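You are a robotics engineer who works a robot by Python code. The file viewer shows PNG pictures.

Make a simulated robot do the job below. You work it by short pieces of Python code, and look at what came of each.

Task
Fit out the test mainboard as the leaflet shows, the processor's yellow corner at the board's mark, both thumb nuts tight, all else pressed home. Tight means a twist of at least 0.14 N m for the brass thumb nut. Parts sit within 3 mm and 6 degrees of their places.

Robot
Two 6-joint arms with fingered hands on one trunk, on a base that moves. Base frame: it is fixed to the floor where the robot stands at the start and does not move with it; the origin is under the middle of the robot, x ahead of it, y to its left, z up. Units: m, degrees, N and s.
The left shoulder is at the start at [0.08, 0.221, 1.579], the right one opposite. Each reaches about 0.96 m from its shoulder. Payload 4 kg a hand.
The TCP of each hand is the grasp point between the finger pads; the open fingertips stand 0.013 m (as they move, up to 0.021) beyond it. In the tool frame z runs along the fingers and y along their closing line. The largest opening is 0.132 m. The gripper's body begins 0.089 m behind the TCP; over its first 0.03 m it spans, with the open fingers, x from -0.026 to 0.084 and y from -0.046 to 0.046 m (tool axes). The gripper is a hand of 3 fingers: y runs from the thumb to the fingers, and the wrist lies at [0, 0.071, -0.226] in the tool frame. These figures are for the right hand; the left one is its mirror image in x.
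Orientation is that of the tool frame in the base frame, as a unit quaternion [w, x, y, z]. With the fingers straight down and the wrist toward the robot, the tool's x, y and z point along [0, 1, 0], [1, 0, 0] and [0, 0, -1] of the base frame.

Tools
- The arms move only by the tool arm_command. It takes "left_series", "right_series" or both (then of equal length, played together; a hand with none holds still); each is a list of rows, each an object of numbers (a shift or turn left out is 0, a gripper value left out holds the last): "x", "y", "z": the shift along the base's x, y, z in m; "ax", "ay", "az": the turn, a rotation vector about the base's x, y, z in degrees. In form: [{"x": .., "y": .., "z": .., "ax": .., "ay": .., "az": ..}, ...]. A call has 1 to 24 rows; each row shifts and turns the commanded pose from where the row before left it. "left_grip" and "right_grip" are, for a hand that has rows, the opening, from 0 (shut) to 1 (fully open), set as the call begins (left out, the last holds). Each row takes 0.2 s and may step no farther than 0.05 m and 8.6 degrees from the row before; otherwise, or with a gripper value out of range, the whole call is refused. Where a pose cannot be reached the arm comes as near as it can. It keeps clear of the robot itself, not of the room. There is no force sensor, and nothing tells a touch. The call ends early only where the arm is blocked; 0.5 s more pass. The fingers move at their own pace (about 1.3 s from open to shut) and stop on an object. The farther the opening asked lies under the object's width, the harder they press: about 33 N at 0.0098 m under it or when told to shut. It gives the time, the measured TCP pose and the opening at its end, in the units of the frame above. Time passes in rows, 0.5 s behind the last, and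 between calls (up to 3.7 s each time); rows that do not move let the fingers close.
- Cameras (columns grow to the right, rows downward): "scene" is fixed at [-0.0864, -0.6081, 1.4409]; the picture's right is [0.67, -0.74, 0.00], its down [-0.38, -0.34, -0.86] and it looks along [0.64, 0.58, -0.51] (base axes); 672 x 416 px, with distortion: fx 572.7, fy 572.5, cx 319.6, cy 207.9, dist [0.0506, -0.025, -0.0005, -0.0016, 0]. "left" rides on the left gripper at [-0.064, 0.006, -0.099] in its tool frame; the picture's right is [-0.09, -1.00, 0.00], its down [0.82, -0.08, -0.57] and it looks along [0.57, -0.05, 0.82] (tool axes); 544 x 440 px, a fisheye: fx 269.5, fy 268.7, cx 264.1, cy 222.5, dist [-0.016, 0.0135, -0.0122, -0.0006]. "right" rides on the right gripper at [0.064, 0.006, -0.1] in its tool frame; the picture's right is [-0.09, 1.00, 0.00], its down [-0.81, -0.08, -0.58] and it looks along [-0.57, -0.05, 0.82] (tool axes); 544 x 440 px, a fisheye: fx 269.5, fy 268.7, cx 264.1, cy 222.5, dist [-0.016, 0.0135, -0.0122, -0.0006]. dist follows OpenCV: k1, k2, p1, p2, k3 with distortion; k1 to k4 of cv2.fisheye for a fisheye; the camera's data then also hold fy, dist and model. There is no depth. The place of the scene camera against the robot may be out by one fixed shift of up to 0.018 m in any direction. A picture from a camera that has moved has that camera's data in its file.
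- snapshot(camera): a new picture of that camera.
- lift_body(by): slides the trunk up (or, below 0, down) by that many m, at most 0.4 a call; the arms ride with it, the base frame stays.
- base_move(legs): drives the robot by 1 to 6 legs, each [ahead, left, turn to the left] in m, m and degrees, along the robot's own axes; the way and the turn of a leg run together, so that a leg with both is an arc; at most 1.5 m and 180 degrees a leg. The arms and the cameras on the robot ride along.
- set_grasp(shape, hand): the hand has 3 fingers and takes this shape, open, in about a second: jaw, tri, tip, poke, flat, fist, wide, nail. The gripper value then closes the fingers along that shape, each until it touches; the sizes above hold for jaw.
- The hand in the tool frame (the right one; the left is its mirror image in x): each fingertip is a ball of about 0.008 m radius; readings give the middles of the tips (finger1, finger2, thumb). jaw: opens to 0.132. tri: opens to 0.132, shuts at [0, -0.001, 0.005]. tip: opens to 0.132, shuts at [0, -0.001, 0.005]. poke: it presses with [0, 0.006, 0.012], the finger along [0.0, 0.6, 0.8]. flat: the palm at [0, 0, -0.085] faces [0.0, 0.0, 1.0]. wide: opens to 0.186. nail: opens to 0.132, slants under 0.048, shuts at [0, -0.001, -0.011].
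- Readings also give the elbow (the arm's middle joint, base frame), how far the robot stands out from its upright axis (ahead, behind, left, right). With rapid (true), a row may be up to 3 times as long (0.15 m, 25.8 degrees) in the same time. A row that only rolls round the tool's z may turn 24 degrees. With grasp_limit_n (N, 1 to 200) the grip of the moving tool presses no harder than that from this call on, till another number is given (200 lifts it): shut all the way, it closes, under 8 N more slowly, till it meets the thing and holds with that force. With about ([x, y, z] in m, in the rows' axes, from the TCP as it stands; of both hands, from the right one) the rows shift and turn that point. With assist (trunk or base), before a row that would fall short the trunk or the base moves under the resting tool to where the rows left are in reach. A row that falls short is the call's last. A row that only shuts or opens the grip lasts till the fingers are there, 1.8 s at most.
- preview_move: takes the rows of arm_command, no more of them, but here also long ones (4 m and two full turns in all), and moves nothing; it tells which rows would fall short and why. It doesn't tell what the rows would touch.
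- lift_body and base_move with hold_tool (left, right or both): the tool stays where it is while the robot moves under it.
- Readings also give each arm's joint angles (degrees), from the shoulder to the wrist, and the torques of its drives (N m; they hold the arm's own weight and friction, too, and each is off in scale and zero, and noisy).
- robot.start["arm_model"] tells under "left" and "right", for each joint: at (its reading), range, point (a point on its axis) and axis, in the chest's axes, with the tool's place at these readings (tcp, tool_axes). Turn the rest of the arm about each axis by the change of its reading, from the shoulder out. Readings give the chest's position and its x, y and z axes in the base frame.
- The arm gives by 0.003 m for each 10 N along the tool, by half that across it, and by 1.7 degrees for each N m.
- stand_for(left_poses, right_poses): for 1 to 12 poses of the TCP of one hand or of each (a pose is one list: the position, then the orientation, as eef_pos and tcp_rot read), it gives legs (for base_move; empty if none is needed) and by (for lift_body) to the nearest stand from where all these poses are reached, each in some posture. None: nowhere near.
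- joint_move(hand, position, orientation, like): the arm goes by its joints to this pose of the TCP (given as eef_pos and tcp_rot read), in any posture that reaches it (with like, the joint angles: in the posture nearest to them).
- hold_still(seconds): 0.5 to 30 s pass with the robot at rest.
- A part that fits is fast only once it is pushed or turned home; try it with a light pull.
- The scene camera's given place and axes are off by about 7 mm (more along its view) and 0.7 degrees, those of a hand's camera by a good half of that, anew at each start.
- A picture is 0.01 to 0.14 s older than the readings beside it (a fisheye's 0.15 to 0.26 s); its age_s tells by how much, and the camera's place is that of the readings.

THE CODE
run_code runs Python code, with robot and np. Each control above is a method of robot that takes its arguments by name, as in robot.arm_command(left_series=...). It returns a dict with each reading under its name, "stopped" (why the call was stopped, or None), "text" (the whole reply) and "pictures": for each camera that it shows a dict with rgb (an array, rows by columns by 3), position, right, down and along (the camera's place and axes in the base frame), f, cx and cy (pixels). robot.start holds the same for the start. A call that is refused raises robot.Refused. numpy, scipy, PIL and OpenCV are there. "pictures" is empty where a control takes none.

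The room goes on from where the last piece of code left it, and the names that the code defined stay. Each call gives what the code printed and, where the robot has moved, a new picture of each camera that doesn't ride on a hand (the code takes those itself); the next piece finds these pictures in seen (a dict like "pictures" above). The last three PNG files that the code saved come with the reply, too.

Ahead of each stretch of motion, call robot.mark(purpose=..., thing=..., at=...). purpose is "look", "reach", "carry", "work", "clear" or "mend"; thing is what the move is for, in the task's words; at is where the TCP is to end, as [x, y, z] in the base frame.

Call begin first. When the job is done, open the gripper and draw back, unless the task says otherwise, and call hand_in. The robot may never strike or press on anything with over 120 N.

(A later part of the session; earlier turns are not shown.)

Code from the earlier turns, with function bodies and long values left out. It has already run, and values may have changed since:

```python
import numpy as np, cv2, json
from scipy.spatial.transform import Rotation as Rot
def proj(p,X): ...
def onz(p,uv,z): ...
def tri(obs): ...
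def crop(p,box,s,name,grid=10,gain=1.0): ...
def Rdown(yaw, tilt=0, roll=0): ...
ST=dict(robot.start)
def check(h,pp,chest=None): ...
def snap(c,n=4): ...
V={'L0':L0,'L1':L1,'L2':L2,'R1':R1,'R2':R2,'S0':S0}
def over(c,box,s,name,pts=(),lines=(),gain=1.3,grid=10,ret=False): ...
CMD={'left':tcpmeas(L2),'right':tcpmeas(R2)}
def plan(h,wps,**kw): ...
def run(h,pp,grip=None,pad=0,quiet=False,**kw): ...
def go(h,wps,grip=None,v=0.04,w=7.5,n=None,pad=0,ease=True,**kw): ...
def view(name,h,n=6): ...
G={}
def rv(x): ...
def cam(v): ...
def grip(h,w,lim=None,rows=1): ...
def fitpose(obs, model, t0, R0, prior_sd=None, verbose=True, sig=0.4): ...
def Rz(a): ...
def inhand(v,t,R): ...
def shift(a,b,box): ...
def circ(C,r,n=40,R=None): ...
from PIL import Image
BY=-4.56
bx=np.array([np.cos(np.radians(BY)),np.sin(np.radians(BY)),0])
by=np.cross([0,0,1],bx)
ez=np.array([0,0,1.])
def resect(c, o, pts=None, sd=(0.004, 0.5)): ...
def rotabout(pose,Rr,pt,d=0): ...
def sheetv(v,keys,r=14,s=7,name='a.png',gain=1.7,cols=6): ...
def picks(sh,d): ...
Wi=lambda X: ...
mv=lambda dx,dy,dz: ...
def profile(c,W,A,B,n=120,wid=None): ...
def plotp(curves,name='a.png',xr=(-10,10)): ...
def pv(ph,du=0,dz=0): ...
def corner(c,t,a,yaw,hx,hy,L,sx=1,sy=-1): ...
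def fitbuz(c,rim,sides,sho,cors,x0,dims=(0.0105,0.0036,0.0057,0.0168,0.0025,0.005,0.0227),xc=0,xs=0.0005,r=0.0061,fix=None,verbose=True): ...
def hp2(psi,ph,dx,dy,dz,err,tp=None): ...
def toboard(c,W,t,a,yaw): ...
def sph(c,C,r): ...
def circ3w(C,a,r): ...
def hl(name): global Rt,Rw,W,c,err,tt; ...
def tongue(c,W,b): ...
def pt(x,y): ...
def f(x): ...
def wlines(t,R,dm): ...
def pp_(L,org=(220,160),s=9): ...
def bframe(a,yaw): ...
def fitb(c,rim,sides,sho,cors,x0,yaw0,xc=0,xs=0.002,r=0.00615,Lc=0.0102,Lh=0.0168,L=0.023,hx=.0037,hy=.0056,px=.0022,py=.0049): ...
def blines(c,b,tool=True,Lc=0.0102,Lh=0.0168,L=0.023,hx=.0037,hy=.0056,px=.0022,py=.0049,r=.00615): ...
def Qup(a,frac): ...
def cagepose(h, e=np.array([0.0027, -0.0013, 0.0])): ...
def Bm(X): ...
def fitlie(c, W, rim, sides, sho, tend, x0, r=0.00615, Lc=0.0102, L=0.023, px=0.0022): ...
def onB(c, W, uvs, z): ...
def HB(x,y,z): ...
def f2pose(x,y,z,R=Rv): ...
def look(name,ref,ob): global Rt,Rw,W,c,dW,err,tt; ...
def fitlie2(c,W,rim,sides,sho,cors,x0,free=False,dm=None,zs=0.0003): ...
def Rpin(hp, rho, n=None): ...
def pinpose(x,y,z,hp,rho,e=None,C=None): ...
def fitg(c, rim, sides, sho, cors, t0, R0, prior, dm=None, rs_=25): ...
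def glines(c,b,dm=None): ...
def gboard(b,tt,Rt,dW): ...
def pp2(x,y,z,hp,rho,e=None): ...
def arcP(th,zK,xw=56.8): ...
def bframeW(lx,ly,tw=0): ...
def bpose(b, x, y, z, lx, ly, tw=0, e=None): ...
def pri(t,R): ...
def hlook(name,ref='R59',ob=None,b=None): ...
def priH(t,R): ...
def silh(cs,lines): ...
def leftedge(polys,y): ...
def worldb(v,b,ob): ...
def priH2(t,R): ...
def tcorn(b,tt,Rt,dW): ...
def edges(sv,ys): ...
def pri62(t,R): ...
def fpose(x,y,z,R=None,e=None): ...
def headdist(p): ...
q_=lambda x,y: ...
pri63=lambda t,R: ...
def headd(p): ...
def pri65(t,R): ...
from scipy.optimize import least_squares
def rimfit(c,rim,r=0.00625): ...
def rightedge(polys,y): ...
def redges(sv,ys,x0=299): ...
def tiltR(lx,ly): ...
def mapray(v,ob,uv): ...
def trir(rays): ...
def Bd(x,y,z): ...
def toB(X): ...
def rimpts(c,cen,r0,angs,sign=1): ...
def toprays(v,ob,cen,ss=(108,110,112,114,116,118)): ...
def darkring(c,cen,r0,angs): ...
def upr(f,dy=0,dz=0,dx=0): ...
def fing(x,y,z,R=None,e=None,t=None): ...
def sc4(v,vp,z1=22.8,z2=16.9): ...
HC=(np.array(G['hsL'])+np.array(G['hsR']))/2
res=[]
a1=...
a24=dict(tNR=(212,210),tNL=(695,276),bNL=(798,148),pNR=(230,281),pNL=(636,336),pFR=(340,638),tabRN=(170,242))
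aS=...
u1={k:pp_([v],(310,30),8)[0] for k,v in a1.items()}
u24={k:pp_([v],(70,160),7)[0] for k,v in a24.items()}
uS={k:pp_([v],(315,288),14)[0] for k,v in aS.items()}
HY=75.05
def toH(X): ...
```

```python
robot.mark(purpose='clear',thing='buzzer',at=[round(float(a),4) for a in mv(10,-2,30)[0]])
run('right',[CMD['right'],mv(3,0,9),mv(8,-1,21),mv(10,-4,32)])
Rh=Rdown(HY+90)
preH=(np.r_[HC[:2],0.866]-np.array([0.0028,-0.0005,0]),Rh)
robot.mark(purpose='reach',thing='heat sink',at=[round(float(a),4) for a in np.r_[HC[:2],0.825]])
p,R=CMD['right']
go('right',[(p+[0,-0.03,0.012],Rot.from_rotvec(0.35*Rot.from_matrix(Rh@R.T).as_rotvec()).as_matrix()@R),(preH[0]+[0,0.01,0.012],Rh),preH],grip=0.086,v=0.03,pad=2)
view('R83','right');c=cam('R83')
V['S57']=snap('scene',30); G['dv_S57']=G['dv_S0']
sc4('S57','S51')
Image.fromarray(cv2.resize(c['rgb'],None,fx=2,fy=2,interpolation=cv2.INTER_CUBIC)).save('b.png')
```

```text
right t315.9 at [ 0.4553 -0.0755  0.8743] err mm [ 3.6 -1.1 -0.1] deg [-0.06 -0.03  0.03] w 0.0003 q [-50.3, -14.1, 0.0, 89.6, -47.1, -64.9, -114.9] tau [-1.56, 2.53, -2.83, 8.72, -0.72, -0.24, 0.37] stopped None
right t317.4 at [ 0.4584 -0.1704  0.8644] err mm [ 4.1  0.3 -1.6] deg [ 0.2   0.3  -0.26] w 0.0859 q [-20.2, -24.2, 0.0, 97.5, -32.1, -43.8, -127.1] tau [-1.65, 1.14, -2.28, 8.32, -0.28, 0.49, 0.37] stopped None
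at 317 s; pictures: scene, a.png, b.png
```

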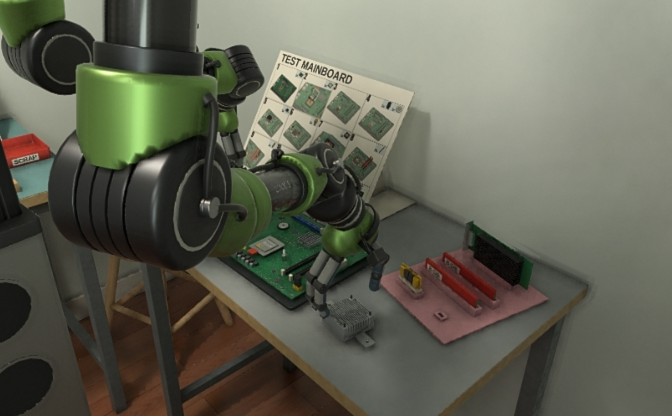

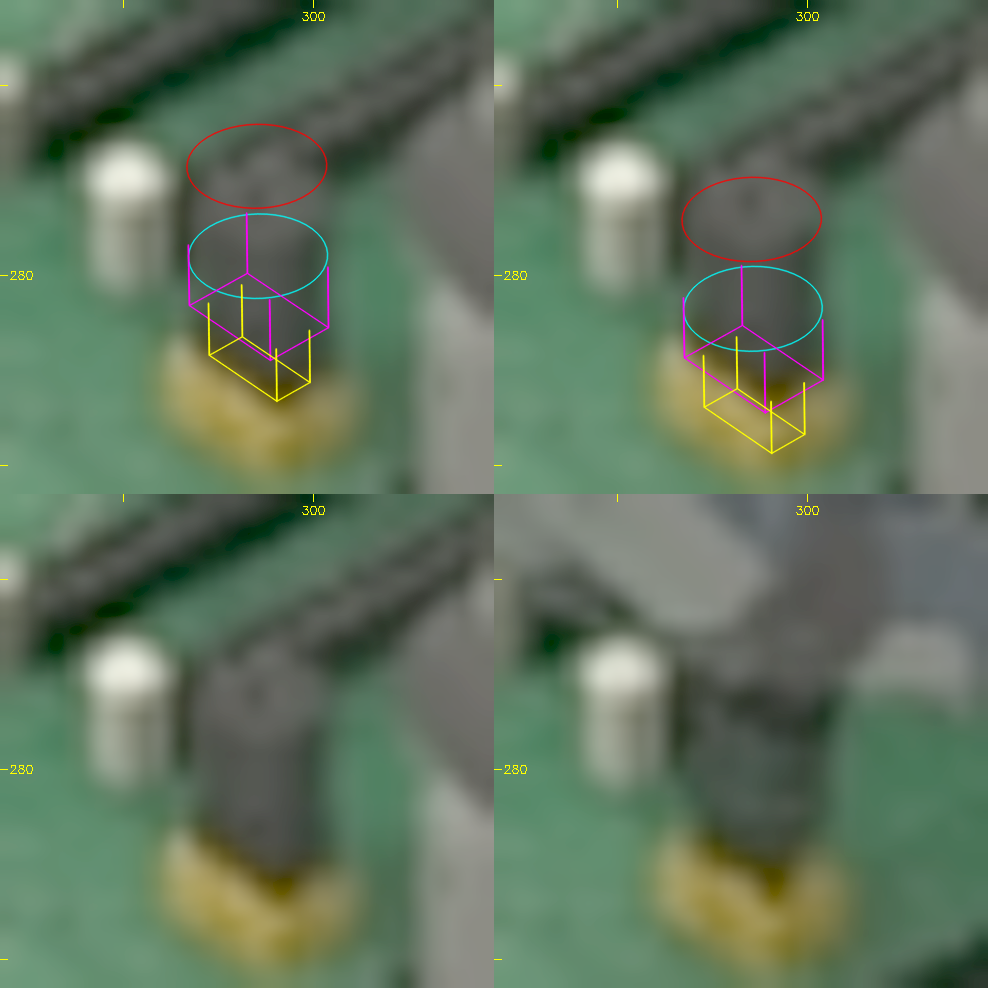

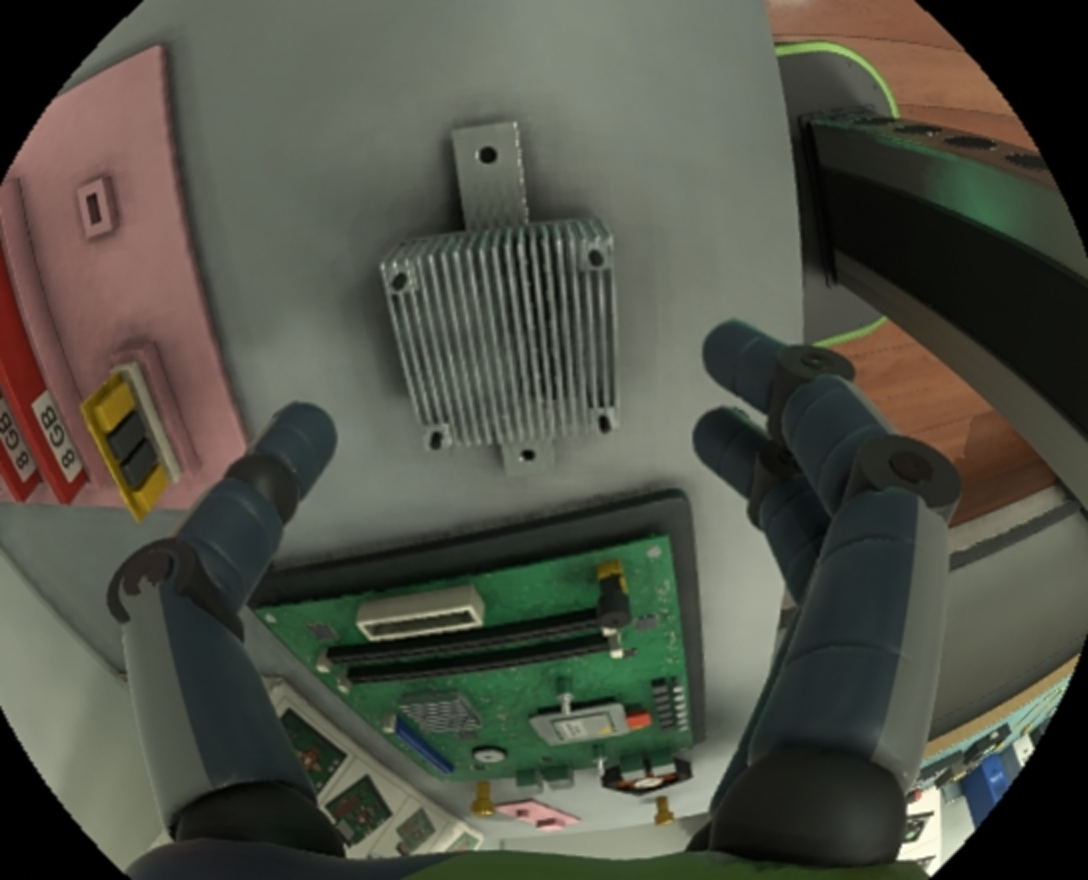

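```python
view('R83','right',20);c=cam('R83')
crop(c,(285,272,327,334),15,'a.png',gain=2.0)
crop(c,(180,50,320,245),5,'b.png',gain=1.3)
```

```text
at 317 s; pictures: a.png, b.png
```

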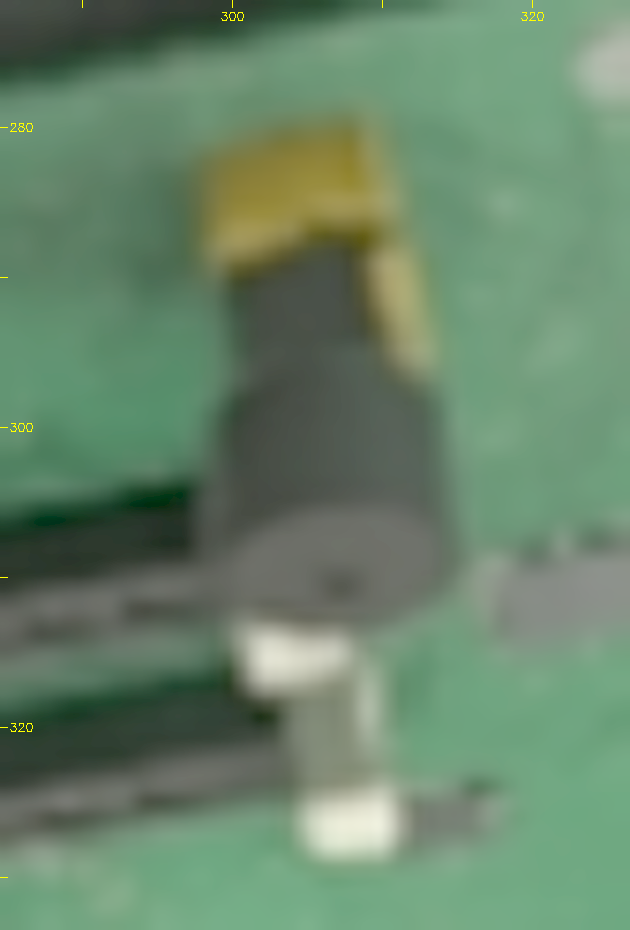

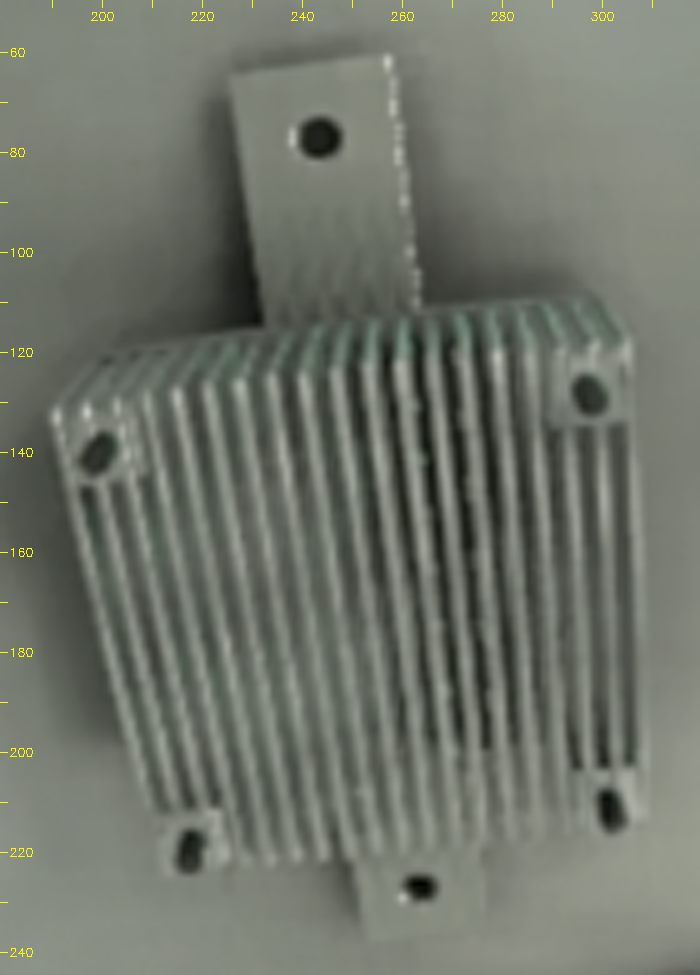

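```python
HM={'hR':(0,-52.5,6.5),'hL':(0,52.5,6.5),'pNR':(-25,-25,35),'pNL':(-25,25,35),'pFR':(25,-25,35),'pFL':(25,25,35),'tNR':(-30,-30,29),'tFR':(30,-30,29),'tNL':(-30,30,29),'tFL':(30,30,29),'tabRN':(-9,-63,6.5),'tabRF':(9,-63,6.5),'tabLN':(-9,63,6.5),'tabLF':(9,63,6.5)}
HM={k:np.array(v)/1e3 for k,v in HM.items()}
a83=dict(hR=(320,137),hL=(421,887),pNR=(594,401),pFR=(94,460),pNL=(614,818),pFL=(188,860),tNR=(634,342),tFR=(50,412),tabRN=(393,53),tabRF=(229,76))
u83={k:pp_([v],(180,50),5)[0] for k,v in a83.items()}
tH,RH=fitpose([(c,u83)],HM,np.r_[HC[:2],0.801],Rz(HY-90),prior_sd=[.005]*3+[.02,.02,.2])
print({k:(proj(c,(tH+RH@HM[k])[None])[0]-u83[k]).round(1).tolist() for k in u83})
tt,Rt=c['tcp'];print('tcp',tt,'cmd',CMD['right'][0],'HS in tool',(Rt.T@(tH-tt)*1e3).round(1))
```

```text
t [ 0.4587 -0.1721  0.7976] ypr [-14.56  -0.15   0.16] sd [0.24 0.28 0.56] [0.33 0.5  0.16] rms px 0.80
{'hR': [0.2, 0.3], 'hL': [-0.1, 0.1], 'pNR': [-0.3, 0.4], 'pFR': [0.7, 0.3], 'pNL': [-0.2, 0.5], 'pFL': [0.4, 0.5], 'tNR': [-0.8, -0.7], 'tFR': [1.0, -0.8], 'tabRN': [-0.7, -2.3], 'tabRF': [0.1, -2.6]}
tcp [ 0.45776611 -0.17075872  0.86438031] cmd [ 0.45433821 -0.17065166  0.866     ] HS in tool [ 1.1 -1.7 66.8]
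at 317 s; pictures: none, as the robot has not moved
```

```python
p,R=CMD['right'];Rh=Rdown(90+90-14.7)
g=p+R@np.array([0.001,-0.0012,0])-ez*0.0415
robot.mark(purpose='reach',thing='heat sink',at=[round(float(a),4) for a in g])
go('right',[(np.r_[g[:2],g[2]+0.02],Rh),(g,Rh)],grip=0.072,n=4)
grip('right',0.048,lim=200,rows=3)
view('R84','right');c=cam('R84')
Image.fromarray(cv2.resize(c['rgb'],None,fx=2,fy=2,interpolation=cv2.INTER_CUBIC)).save('b.png')
```

```text
right t318.7 at [ 0.4579 -0.1711  0.8241] err mm [ 2.7  0.8 -0.4] deg [-0.25 -0.05 -0.  ] w 0.0714 q [-20.3, -21.4, 0.0, 88.0, -37.0, -38.1, -121.4] tau [-1.44, 1.85, -2.65, 7.96, -0.36, 0.44, 0.42] stopped None
right t320.6 w 0.0546 tips [[0.0121, 0.0363, 0.0051], [-0.0118, 0.0362, 0.0051], [0.0007, -0.0352, 0.0031]] at [0.458, -0.1712, 0.824] stopped None
at 321 s; pictures: scene, b.png
```

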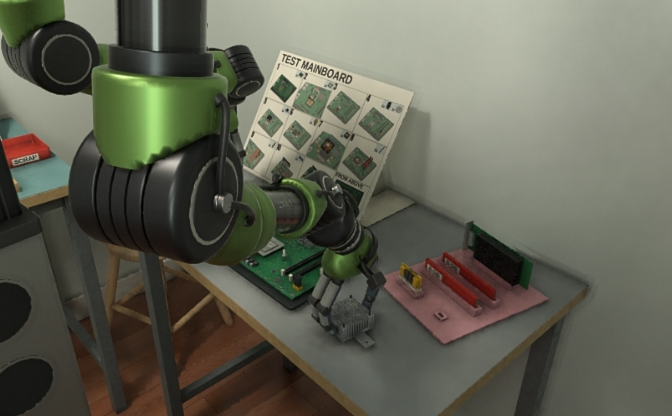

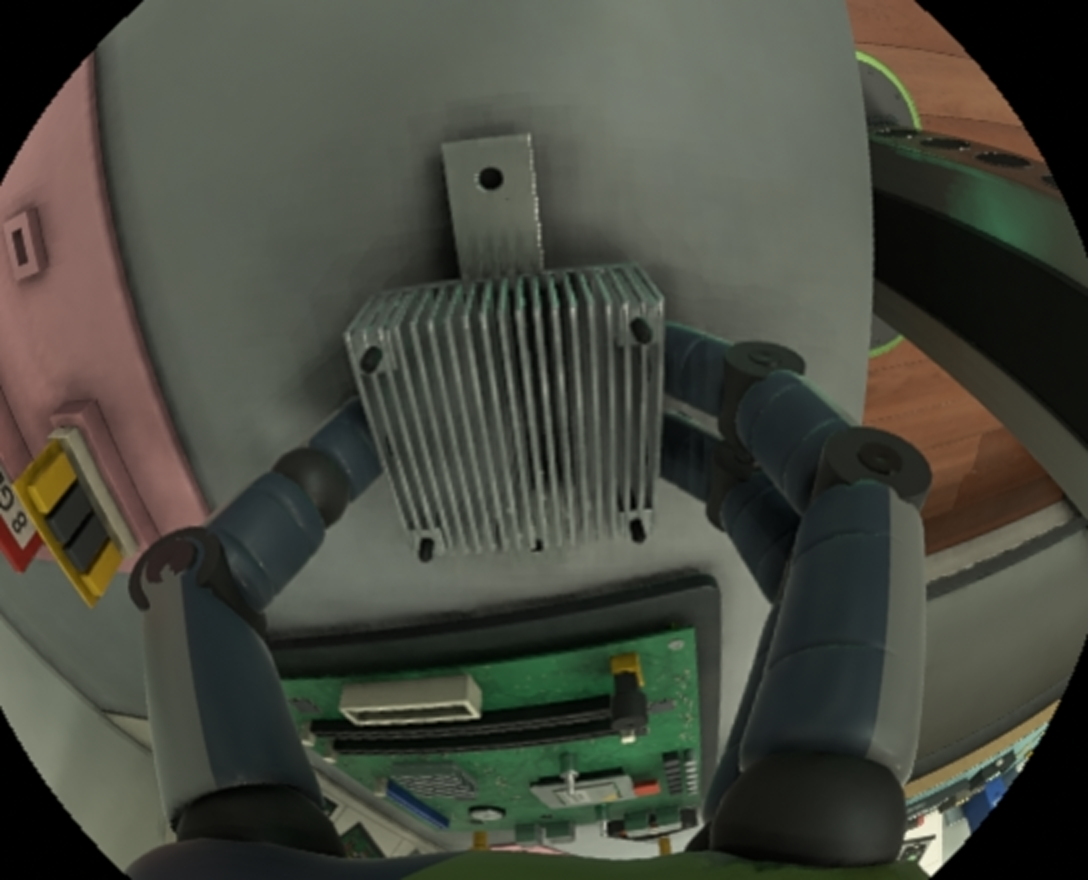

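```python
p,R=CMD['right'];R2=Rz(10.0)@R
SM=(np.array(G['studR'])+np.array(G['studL']))/2
hov=np.r_[SM[:2]-np.array([0.003,-0.0008]),p[2]+0.046]
robot.mark(purpose='carry',thing='heat sink',at=[round(float(a),4) for a in np.r_[SM[:2],p[2]+0.024]])
pp=plan('right',[(p+[0,0,0.02],R),(p+[0.004,0.008,0.055],Rz(1)@R),(p+[0.02,0.06,0.066],Rz(4)@R),(np.r_[hov[:2]+[-0.002,-0.03],p[2]+0.064],Rz(9.5)@R),(hov+[0,0,0.008],R2),(hov,R2)],v=0.035)
print(len(pp),check('right',pp))
run('right',pp,pad=3)
view('R85','right',12);c=cam('R85');view('L78','left',12)
print(ST['right_fingertips'])
Image.fromarray(cv2.resize(c['rgb'],None,fx=2,fy=2,interpolation=cv2.INTER_CUBIC)).save('b.png')
Image.fromarray(cv2.resize(V['L78']['rgb'],None,fx=2,fy=2,interpolation=cv2.INTER_CUBIC)).save('c.png')
```

```text
11 ([44, 42, 41, 43, 46, 50, 53, 55, 54, 54, 54], array([ -52.,    2.,    0.,   75.,  -39.,  -59., -108.]))
right t323.3 at [0.508  0.0722 0.8687] err mm [ 3.2  0.5 -1.8] deg [-0.32  0.01 -0.41] w 0.0544 q [-52.2, 2.5, 0.0, 74.3, -39.2, -59.2, -107.6] tau [-0.28, 7.33, -2.66, 9.83, -0.51, 0.37, 0.37] stopped None
[[0.0121, 0.0363, 0.0051], [-0.0118, 0.0362, 0.0051], [0.0007, -0.0352, 0.0031]]
at 323 s; pictures: scene, b.png, c.png
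```

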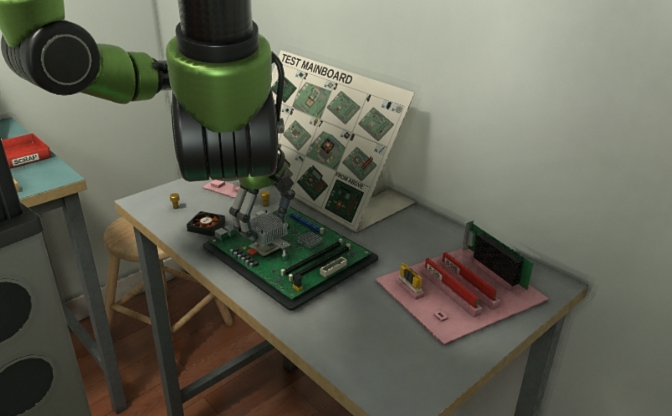

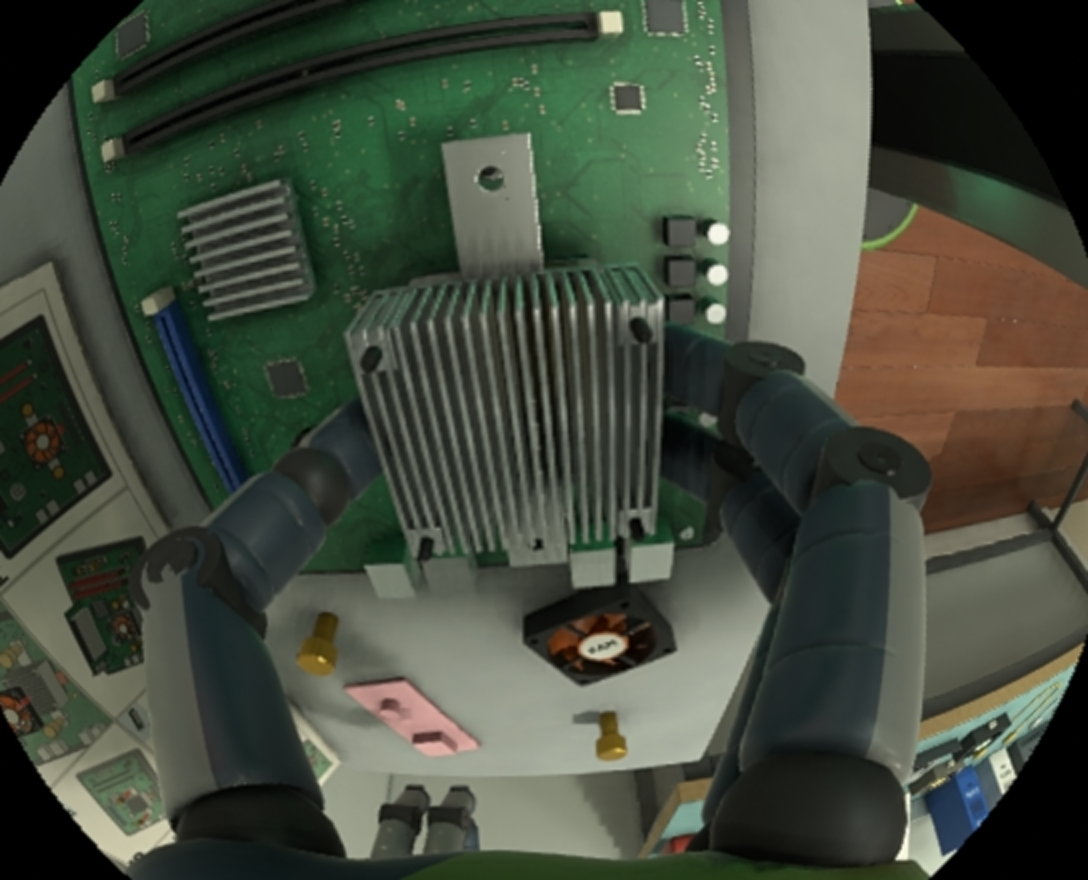

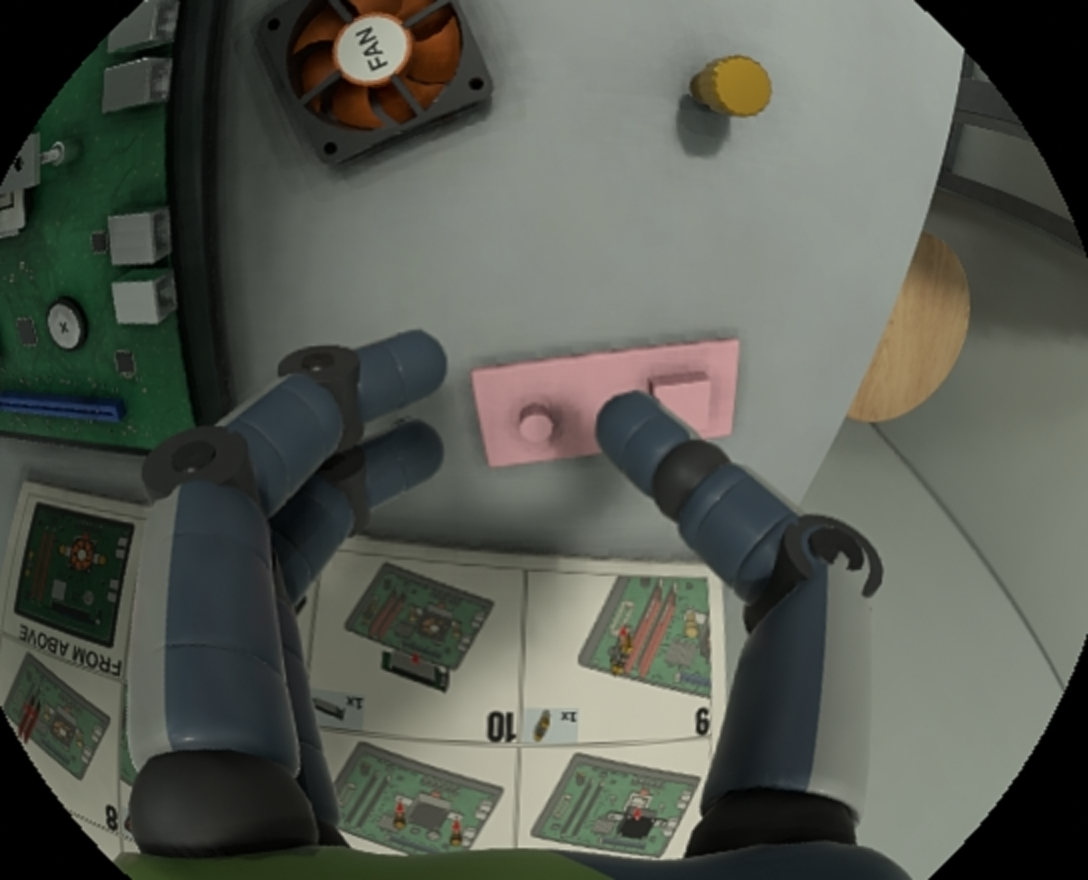

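```python
crop(c,(215,60,280,125),14,'a.png',gain=1.3)
crop(cam('L78'),(0,55,45,105),18,'b.png',gain=1.5)
crop(c,(165,120,340,295),6,'c.png',gain=1.3)
print(proj(c,np.array([G['studR'],G['studR']-ez*0.011,G['studL']])),proj(cam('L78'),np.array([G['studL'],G['studL']-ez*0.011])))
```

```text
[[243.84645304  82.5384993 ]
 [245.23058008  80.72178252]
 [265.51181885 256.95563894]] [[20.64532714 79.55635114]
 [30.01651747 76.71854199]]
at 323 s; pictures: a.png, b.png, c.png
```

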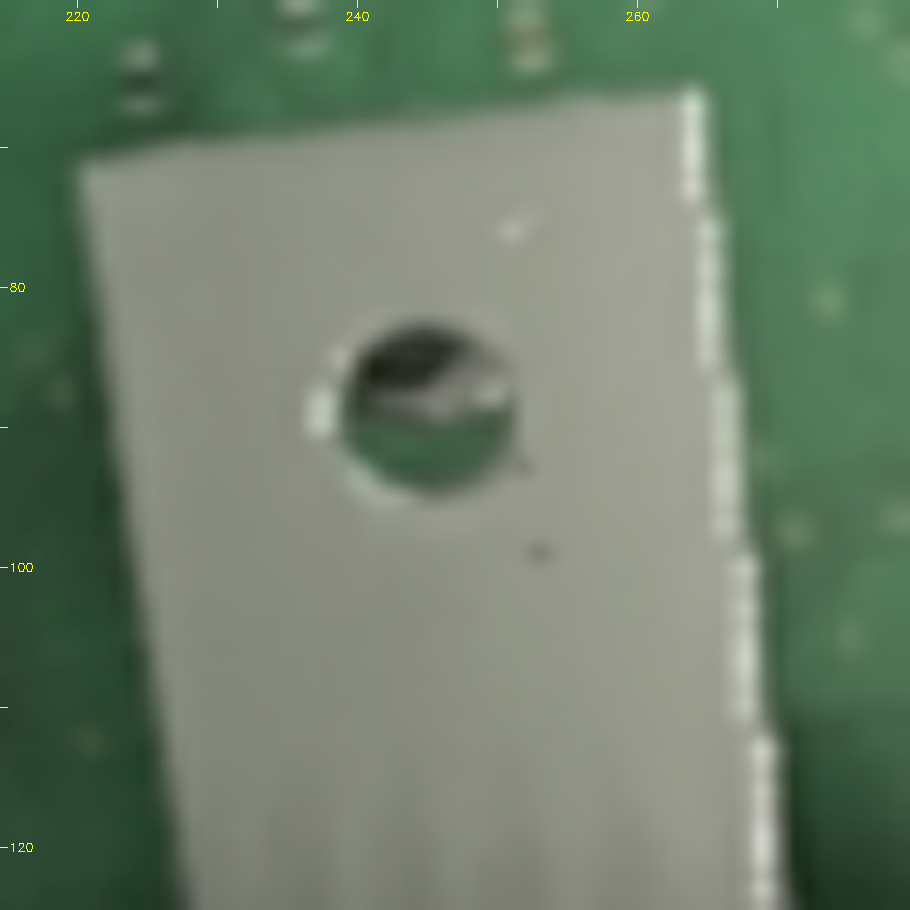

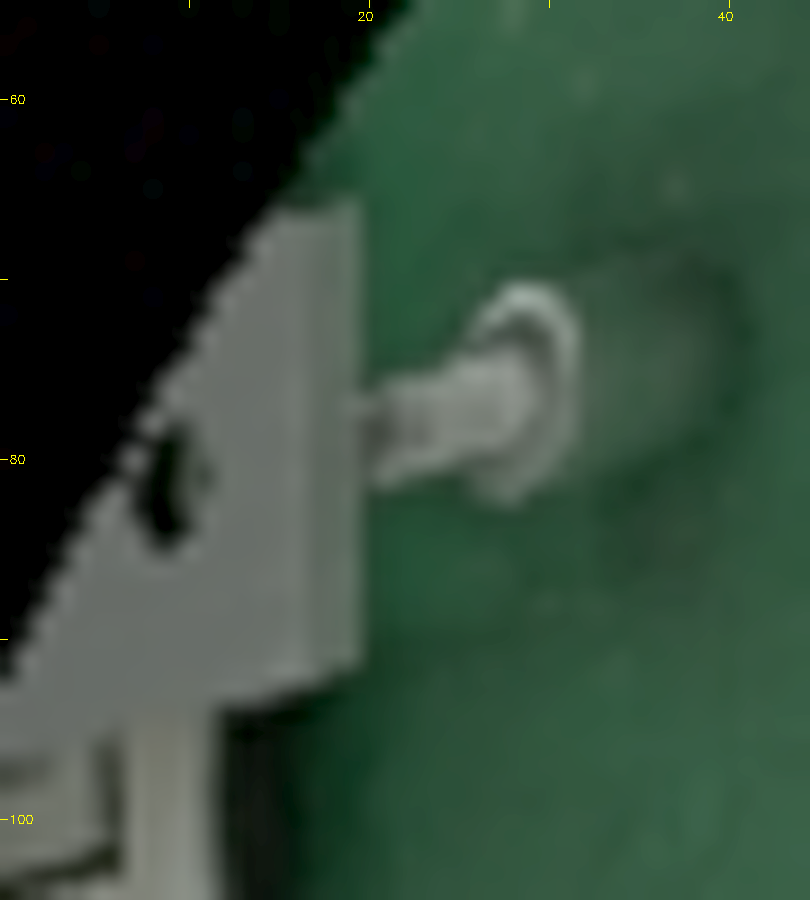

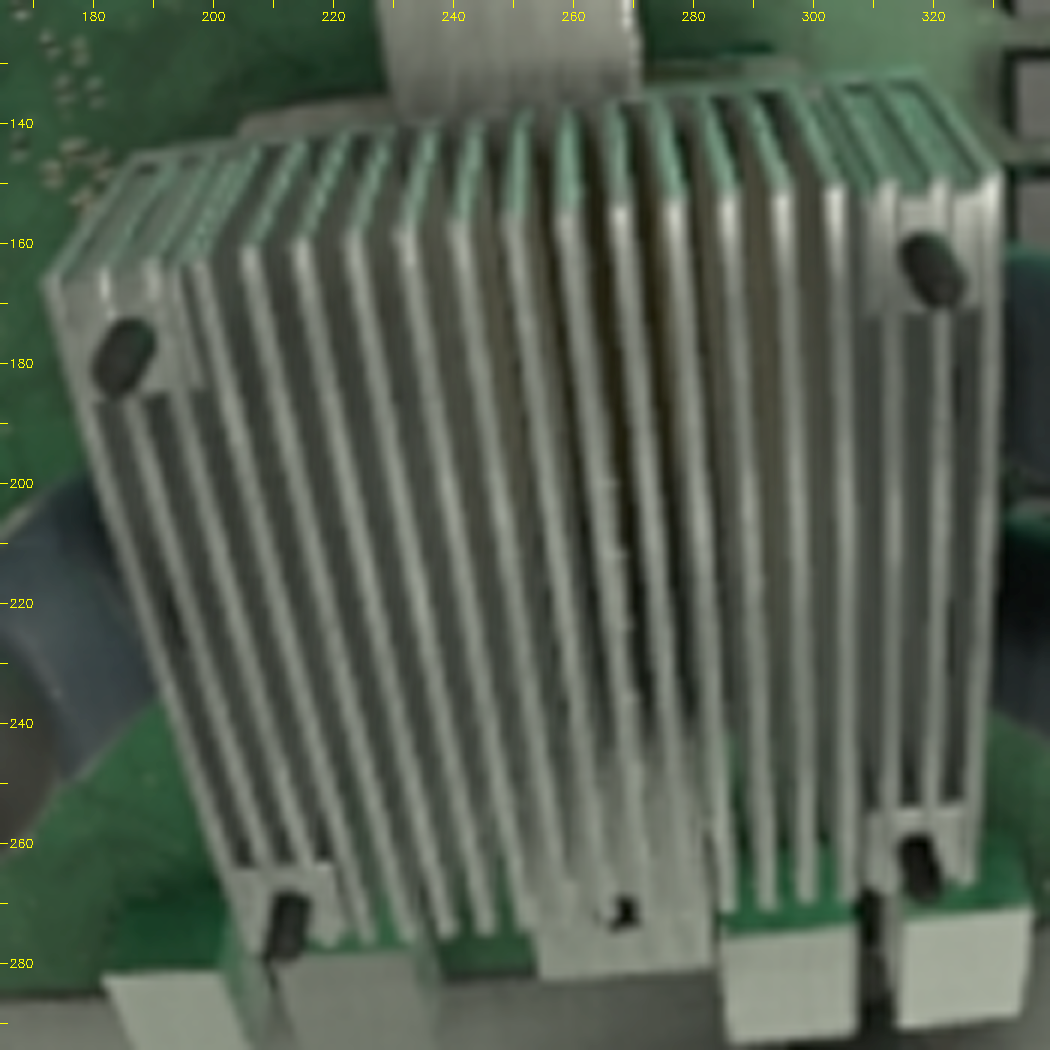

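```python
s85=sheetv('R85',['r1n','r2n','r1f','r2f','pp','cB','cC','cA','cD','nutA','nutB','coin'] and [k for k in ['r1n','r2n','r1f','r2f','pp','cA','cB','cC','cD','nutA','nutB','fan','sNR','sFR','sFL','sNL'] if k in G],name='a.png')
print([k for k in G if not k.startswith('dv_')])
u85={k:pp_([v],(165,120),6)[0] for k,v in dict(hL=(622,913),pNR=(940,285),pFR=(116,376),pNL=(925,888),pFL=(283,946),tNR=(1003,172),tFR=(44,278),tabLN=(712,969),tabLF=(540,981)).items()}
u85.update({k:pp_([v],(215,60),14)[0] for k,v in dict(hR=(429,408),tabRN=(700,88),tabRF=(76,164)).items()})
c83=cam('R83');c84=cam('R84');c85=cam('R85')
def hmodel(q):
    h,zt,pn,zp,b,ztop,tw,tl=q
    M={'hR':(0,-h,zt),'hL':(0,h,zt)}
    for n,sx,sy in(('NR',-1,-1),('NL',-1,1),('FR',1,-1),('FL',1,1)):
        M['p'+n]=(sx*pn,sy*pn,zp);M['t'+n]=(sx*b,sy*b,ztop);M['tab'+n[::-1]]=(sx*tw,sy*tl,zt)
    return {k:np.array(v)/1e3 for k,v in M.items()}
print(shift(V['R84'],V['R85'],(190,150,320,260)))
def f(x):
    M=hmodel(x[:8]);t=np.r_[x[8:10]/1e3,0.801];R=Rz(x[10]);r=[]
    for c_,u,i in((cam('R1'),u1,0),(cam('R24'),u24,1),(c83,u83,2),(c84,{k:v for k,v in u85.items()},3),(cam('S56'),uS,4)):
        d=x[11+3*i:14+3*i]/1e3
        ks=[k for k in u if k in M]
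        r+=list(((proj(c_,np.array([t+R@M[k]+d for k in ks]))-np.array([u[k] for k in ks]))/0.5).ravel());r+=list(x[11+3*i:14+3*i]/(1.0 if i<4 else 1.5))
    return np.array(r)
x0=np.r_[52.5,6.5,25,35,29.5,29,9,62,HC[0]*1e3,HC[1]*1e3,-14.7,np.zeros(15)]
s=least_squares(f,x0,loss='soft_l1');print(s.x.round(2),np.sqrt(np.mean(s.fun**2)),np.sqrt(np.diag(np.linalg.inv(s.jac.T@s.jac)))[:8].round(2))
HQ=s.x[:8];HM=hmodel(HQ)
```

```text
['he_left', 'he_right', 'he_scene', 'off_left', 'off_right', 'off_scene', 'odo', 'noodo', 'sFL', 'coin', 'cD', 'cE', 'cC', 'keyP', 'nutA', 'nutB', 'fan', 'mFR', 'mNR', 'mFL', 'tNL', 'sNR', 'sNL', 'sFR', 'cA', 'cB', 'sock', 'r1n', 'r2n', 'r1f', 'r2f', 'studR', 'studL', 'yel', 'hsL', 'mNL', 'cpuY', 'cpuNR', 'cpuFL', 'lidNR', 'lidNL', 'post', 'cell', 'fBR', 'fBL', 'fTR', 'fTL', 'tabR', 'tabL', 'skNR', 'skNL', 'skFR', 'skFL', 'gNR', 'gNL', 'gFR', 'gFL', 'cF', 'pp', 'bNL', 'cpuFR', 'lidFR', 'lidFL', 'pedNL', 'pedFL', 'hsR', 'bNR', 'bFR', 't1', 't2', 't3', 't4', 't5', 't6', 't7', 't8', 't9', 't10', 'plus', 'buz', 'collar', 'wNR', 'wNL', 'wFL', 'wFR']
(array([-0.12, -0.33], dtype=float32), 0.889)
[ 5.2110e+01  6.1700e+00  2.5040e+01  3.3540e+01  3.0000e+01  2.8760e+01  9.1400e+00  6.1150e+01  4.5778e+02 -1.7131e+02 -1.4470e+01 -2.8000e-01  2.0000e-02  7.3000e-01  6.1000e-01 -2.7000e-01
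  0.0000e+00  7.0000e-01 -1.1600e+00 -1.4700e+00 -1.2400e+00  1.2700e+00  8.0000e-02 -1.0000e-01  5.1000e-01  3.6000e-01] 0.6858931295525256 [0.3  0.93 0.14 0.84 0.16 0.87 0.15 0.32]
at 323 s; pictures: a.png
```

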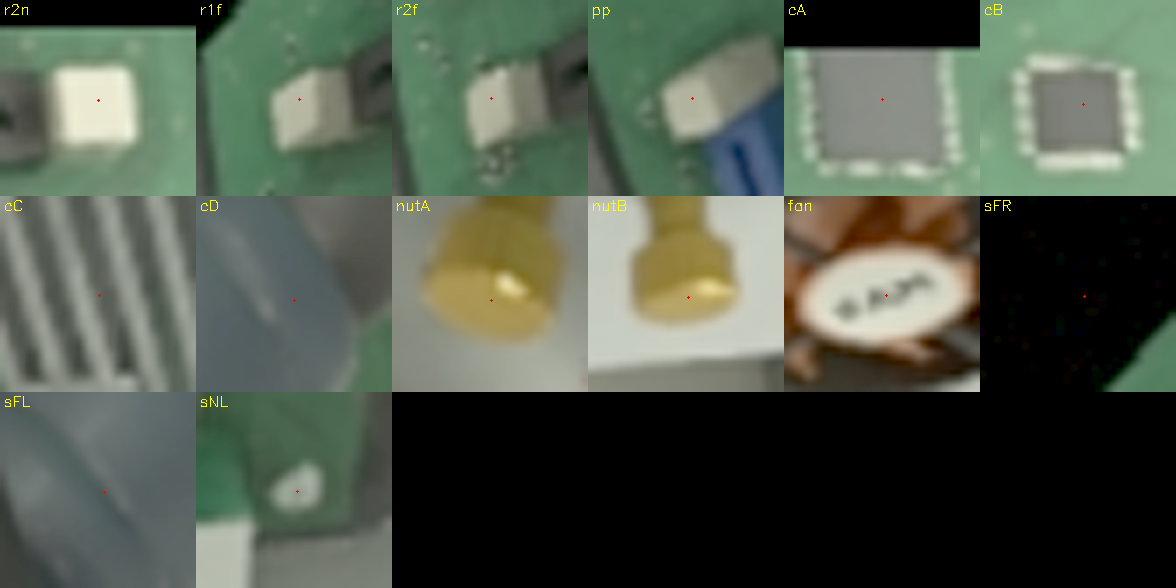

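```python
o85=picks(s85,dict(r2n=(96,105),r1f=(293,120),r2f=(487,111),pp=(690,112),cB=(1078,112),nutA=(487,303),nutB=(688,301),fan=(885,295),sNL=(297,488)))
c=cam('R85');W,Rw=resect(c,o85);tt,Rt=c['tcp']
tH,RH=fitpose([(c,u85)],HM,np.r_[SM[:2],0.8455],Rz(-4.6),prior_sd=[.005]*3+[.03,.03,.2])
print({k:(proj(c,(tH+RH@HM[k])[None])[0]-u85[k]).round(1).tolist() for k in u85})
for h,s_ in(('hR','studR'),('hL','studL')):
    print(h,'hole-stud (board mm)',(Rz(-BY)@(tH+RH@HM[h]-W(G[s_]))*1e3).round(2), proj(c,W(G[s_])[None]))
print('HS rot vs board',np.degrees(Rot.from_matrix(Rz(-BY)@Rw.T@RH).as_rotvec()).round(2))
cl=cam('L78');uvb=pp_([(503,388)],(0,55),18)[0];uvh=pp_([(170,487)],(0,55),18)[0]
Xb=onz(cl,[uvb],0.829)[0];print('base',Xb,G['studL'])
for z in (0.850,0.8515,0.853): print(z,(Rz(-BY)@(onz(cl,[uvh],z)[0]-Xb)*1e3).round(2))
over(c,(225,68,265,105),24,'a.png',lines=[circ(W(G['studR']),0.002),circ(W(G['studR'])-ez*0.011,0.002),circ(W(G['studR'])-ez*0.011,0.0042),circ(tH+RH@HM['hR'],0.0025)],gain=1.3)
```

```text
t [0.508  0.0726 0.8683] ypr [ 0.1  -0.14 -0.12] sd [0.31 0.18 0.34] [0.11 0.25 0.06] rms px 0.42
world seen shifted by mm [0.23 0.8  0.13] {'r2n': [-0.5, 0.4], 'r1f': [-0.0, -1.2], 'r2f': [-0.1, -0.0], 'pp': [0.0, -0.3], 'cB': [0.1, -0.0], 'nutA': [0.9, 0.2], 'nutB': [0.2, -0.7], 'fan': [0.1, 0.1], 'sNL': [-0.3, 0.9]}
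t [0.5071 0.0725 0.8459] ypr [-4.96 -1.17 -0.06] sd [0.12 0.1  0.16] [0.16 0.27 0.1 ] rms px 0.27
{'hL': [-0.4, 0.2], 'pNR': [0.2, -0.2], 'pFR': [-0.1, -0.8], 'pNL': [0.1, 0.1], 'pFL': [0.3, -0.1], 'tNR': [-0.2, 0.5], 'tFR': [-0.3, 0.2], 'tabLN': [0.4, -0.5], 'tabLF': [-0.0, 0.1], 'hR': [-0.3, 0.2], 'tabRN': [0.3, -0.1], 'tabRF': [0.1, -0.0]}
hR hole-stud (board mm) [-1.24  1.13 11.24] [[243.2902746   84.26230283]]
hL hole-stud (board mm) [-1.25  0.55 12.25] [[265.39543931 257.89017415]]
HS rot vs board [ 0.04 -1.01 -0.51]
base [0.51119735 0.12044168 0.829     ] [0.51243877 0.1230827  0.83972815]
0.85 [-0.28 -0.24 21.  ]
0.8515 [-0.3   1.47 22.5 ]
0.853 [-0.31  3.18 24.  ]
at 323 s; pictures: a.png
```

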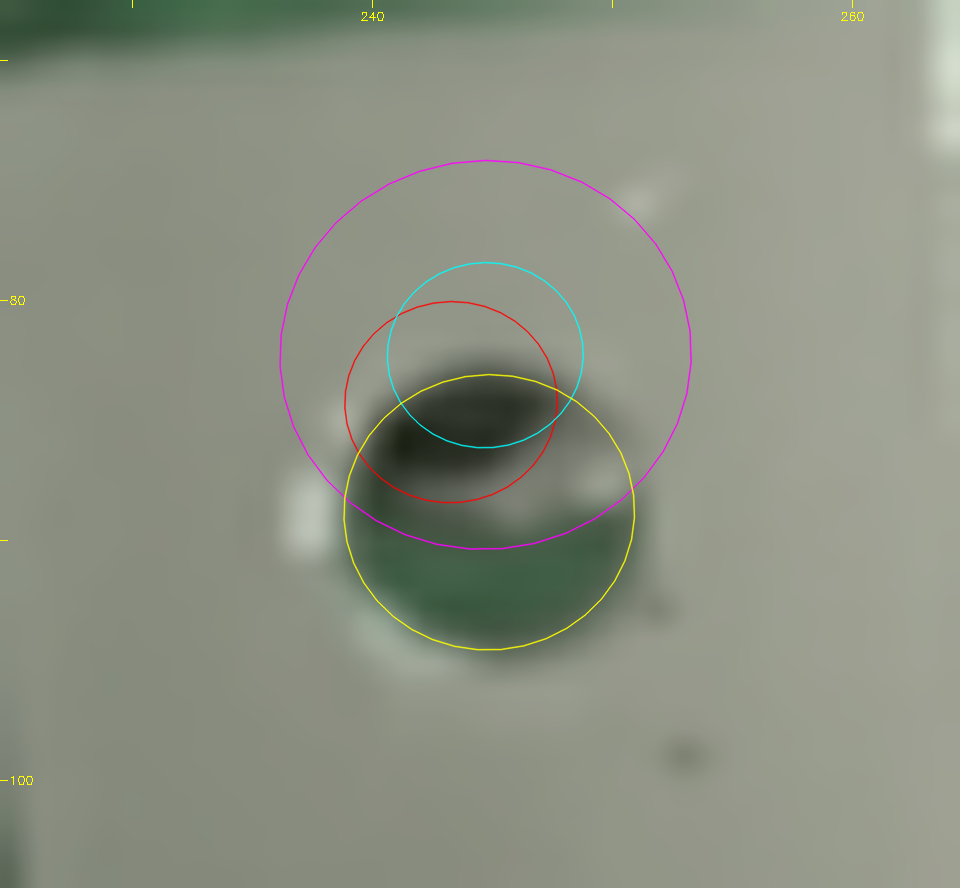

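```python
p,R=CMD['right'];cen=p+(tH+RH@np.array([0,0,0.006])-tt)
Rr=rv(np.radians(0.4*ez+0.8*by))
w1=rotabout((p,R),Rr,cen,(bx*0.95-by*1.4-ez*3.5)/1e3);w2=(w1[0]-ez*0.0035,w1[1])
run('right',[CMD['right'],w1,w2],pad=3)
o86=look('R86','R85',o85);view('L79','left',12)
def hsoff(o_u=None):
    for h,s_ in(('hR','studR'),('hL','studL')):
        print(h,'hole-stud (board mm)',(Rz(-BY)@(tt+Rt@(ihH[0]+ihH[1]@HM[h])-W(G[s_]))*1e3).round(2), proj(c,W(G[s_])[None]))
ihH=inhand('R85',tH,RH);hsoff()
print(shift(V['R85'],V['R86'],(190,150,320,260)))
crop(c,(225,68,265,105),24,'a.png',gain=1.3)
crop(cam('L79'),(0,55,45,105),18,'b.png',gain=1.5)
```

```text
right t324.4 at [0.5088 0.0696 0.8613] err mm [ 2.9 -0.6 -2.2] deg [-0.27  0.1  -0.16] w 0.0544 q [-51.3, 3.0, 0.0, 72.8, -38.3, -57.8, -108.6] tau [-1.03, 7.38, -2.8, 9.78, -0.59, 0.19, 0.34] stopped None
t [0.5091 0.0708 0.8613] ypr [ 0.13 -0.23 -0.22] sd [0.26 0.17 0.29] [0.09 0.21 0.06] rms px 0.38
world seen shifted by mm [-0.06  0.63 -0.31] {'r2n': [-0.5, 0.6], 'r1f': [-0.2, -1.4], 'r2f': [-0.2, -0.2], 'pp': [0.2, -0.0], 'cB': [0.1, -0.1], 'nutA': [0.1, -0.0], 'nutB': [0.5, -0.2], 'fan': [0.2, 0.1], 'sNL': [-0.3, 0.5]}
err [ 3.36 -0.69 -1.55] tips [[5.0, 119.6, 32.8], [5.0, 143.5, 32.7], [76.5, 131.2, 33.6]]
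hR hole-stud (board mm) [ 0.89 -0.22  5.02] [[247.49164256  87.91124646]]
hL hole-stud (board mm) [-0.23 -0.8   6.19] [[267.22048486 265.8613498 ]]
(array([0.  , 0.02], dtype=float32), 0.995)
at 324 s; pictures: scene, a.png, b.png
```

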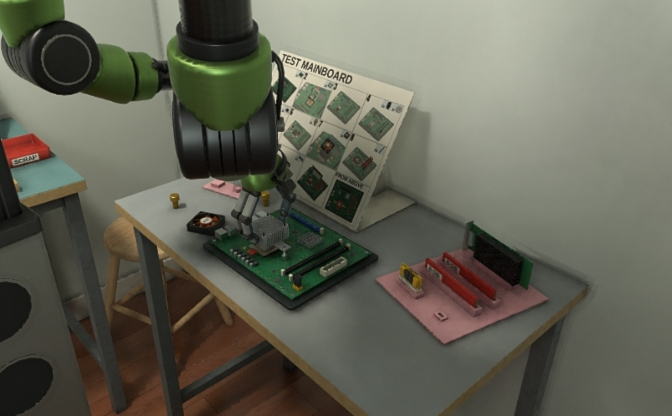

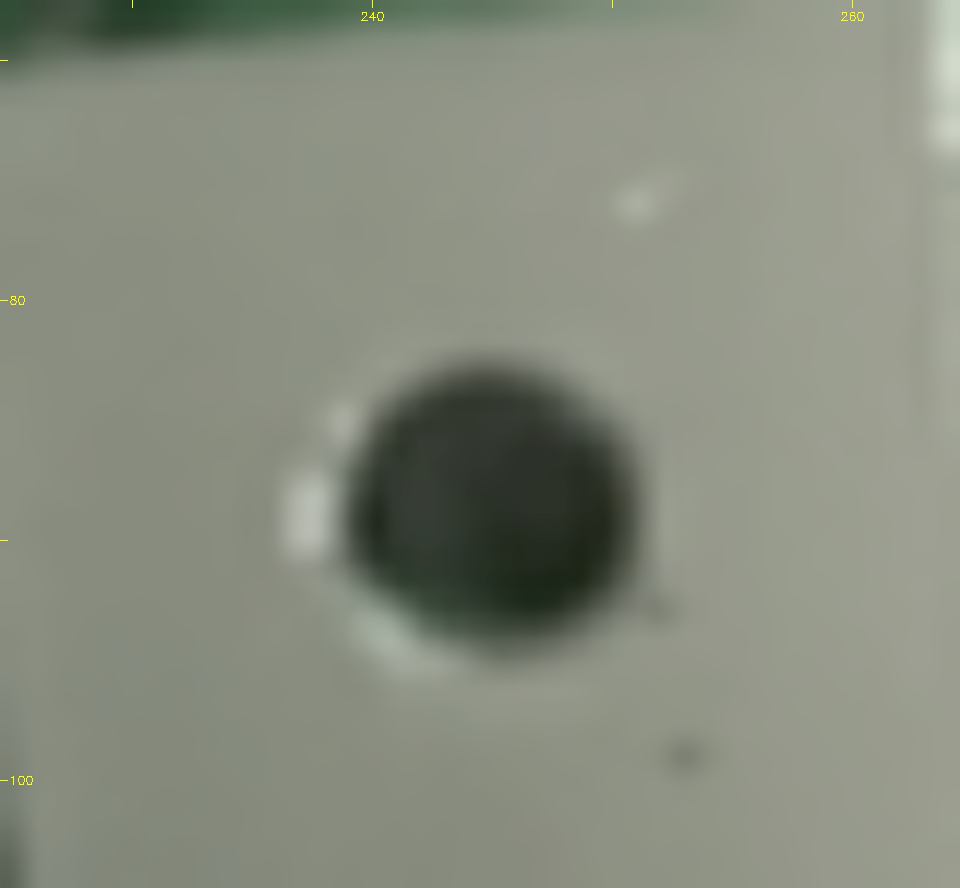

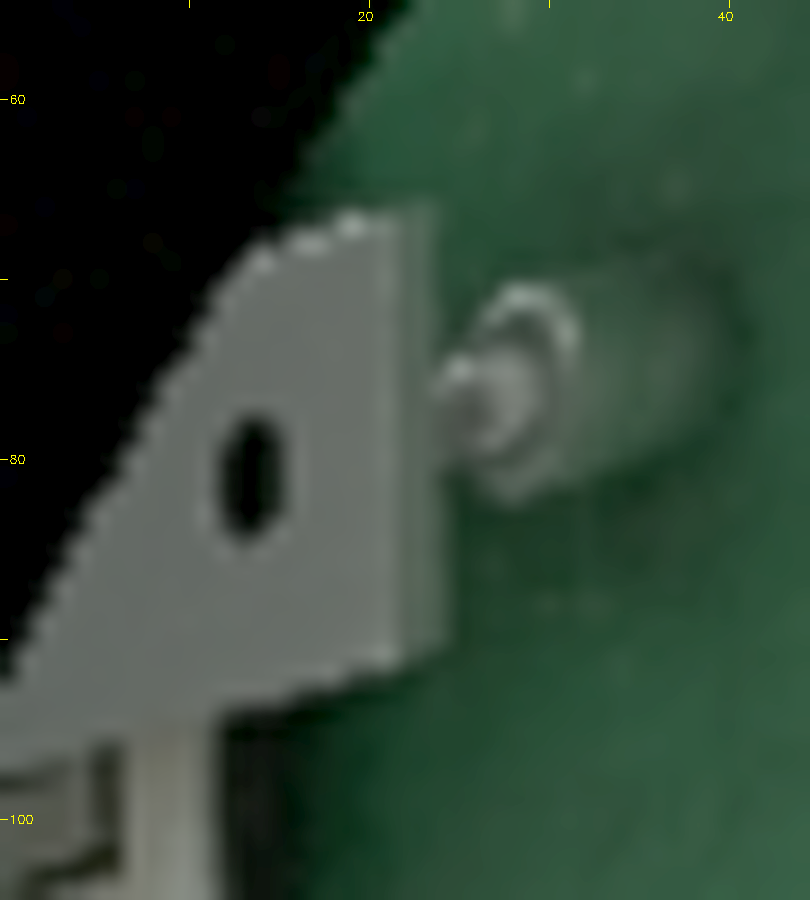

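```python
cl=cam('L79');uvh=pp_([(250,478)],(0,55),18)[0]
for z in (0.844,0.8455): print(z,(Rz(-BY)@(onz(cl,[uvh],z)[0]-Xb)*1e3).round(2))
run('right',[CMD['right'],mv(-0.75,0.1,-1.0),mv(-0.75,0.1,-4.0),mv(-0.75,0.1,-7.0)],pad=3)
o87=look('R87','R85',o85);view('L80','left',12);hsoff()
print(shift(V['R85'],V['R87'],(190,150,320,260)),ST['right_fingertips'])
crop(c,(225,68,265,105),24,'a.png',gain=1.3)
crop(cam('L80'),(0,55,45,105),18,'b.png',gain=1.5)
```

```text
0.844 [ 0.66 -1.36 15.  ]
0.8455 [ 0.63  0.3  16.5 ]
right t325.7 at [0.5078 0.0704 0.8558] err mm [ 2.7  0.  -0.7] deg [-0.11  0.1  -0.16] w 0.0542 q [-51.4, 3.5, 0.0, 71.0, -38.8, -56.8, -107.6] tau [-1.33, 7.37, -2.48, 9.85, -0.55, 0.21, 0.27] stopped None
t [0.5079 0.0721 0.8559] ypr [ 0.09 -0.29 -0.11] sd [0.25 0.16 0.25] [0.11 0.23 0.06] rms px 0.37
world seen shifted by mm [-0.7   0.95  0.11] {'r2n': [-0.3, 0.9], 'r1f': [-0.3, -1.2], 'r2f': [-0.2, 0.0], 'pp': [0.3, 0.1], 'cB': [0.2, -0.1], 'nutA': [-0.2, -0.5], 'nutB': [0.5, 0.3], 'fan': [0.2, 0.0], 'sNL': [-0.1, 0.0]}
err [ 4.18 -0.14 -0.78] tips [[5.0, 120.4, 26.6], [5.0, 144.3, 26.5], [76.2, 132.5, 27.6]]
hR hole-stud (board mm) [ 0.92  0.49 -1.25] [[246.85831352  87.78367245]]
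hL hole-stud (board mm) [-0.19 -0.09  0.  ] [[267.52440863 272.08882041]]
(array([-0.55, -0.24], dtype=float32), 0.964) [[0.0121, 0.0363, 0.0051], [-0.0118, 0.0362, 0.0051], [0.0001, -0.0349, 0.0029]]
at 326 s; pictures: scene, a.png, b.png
```

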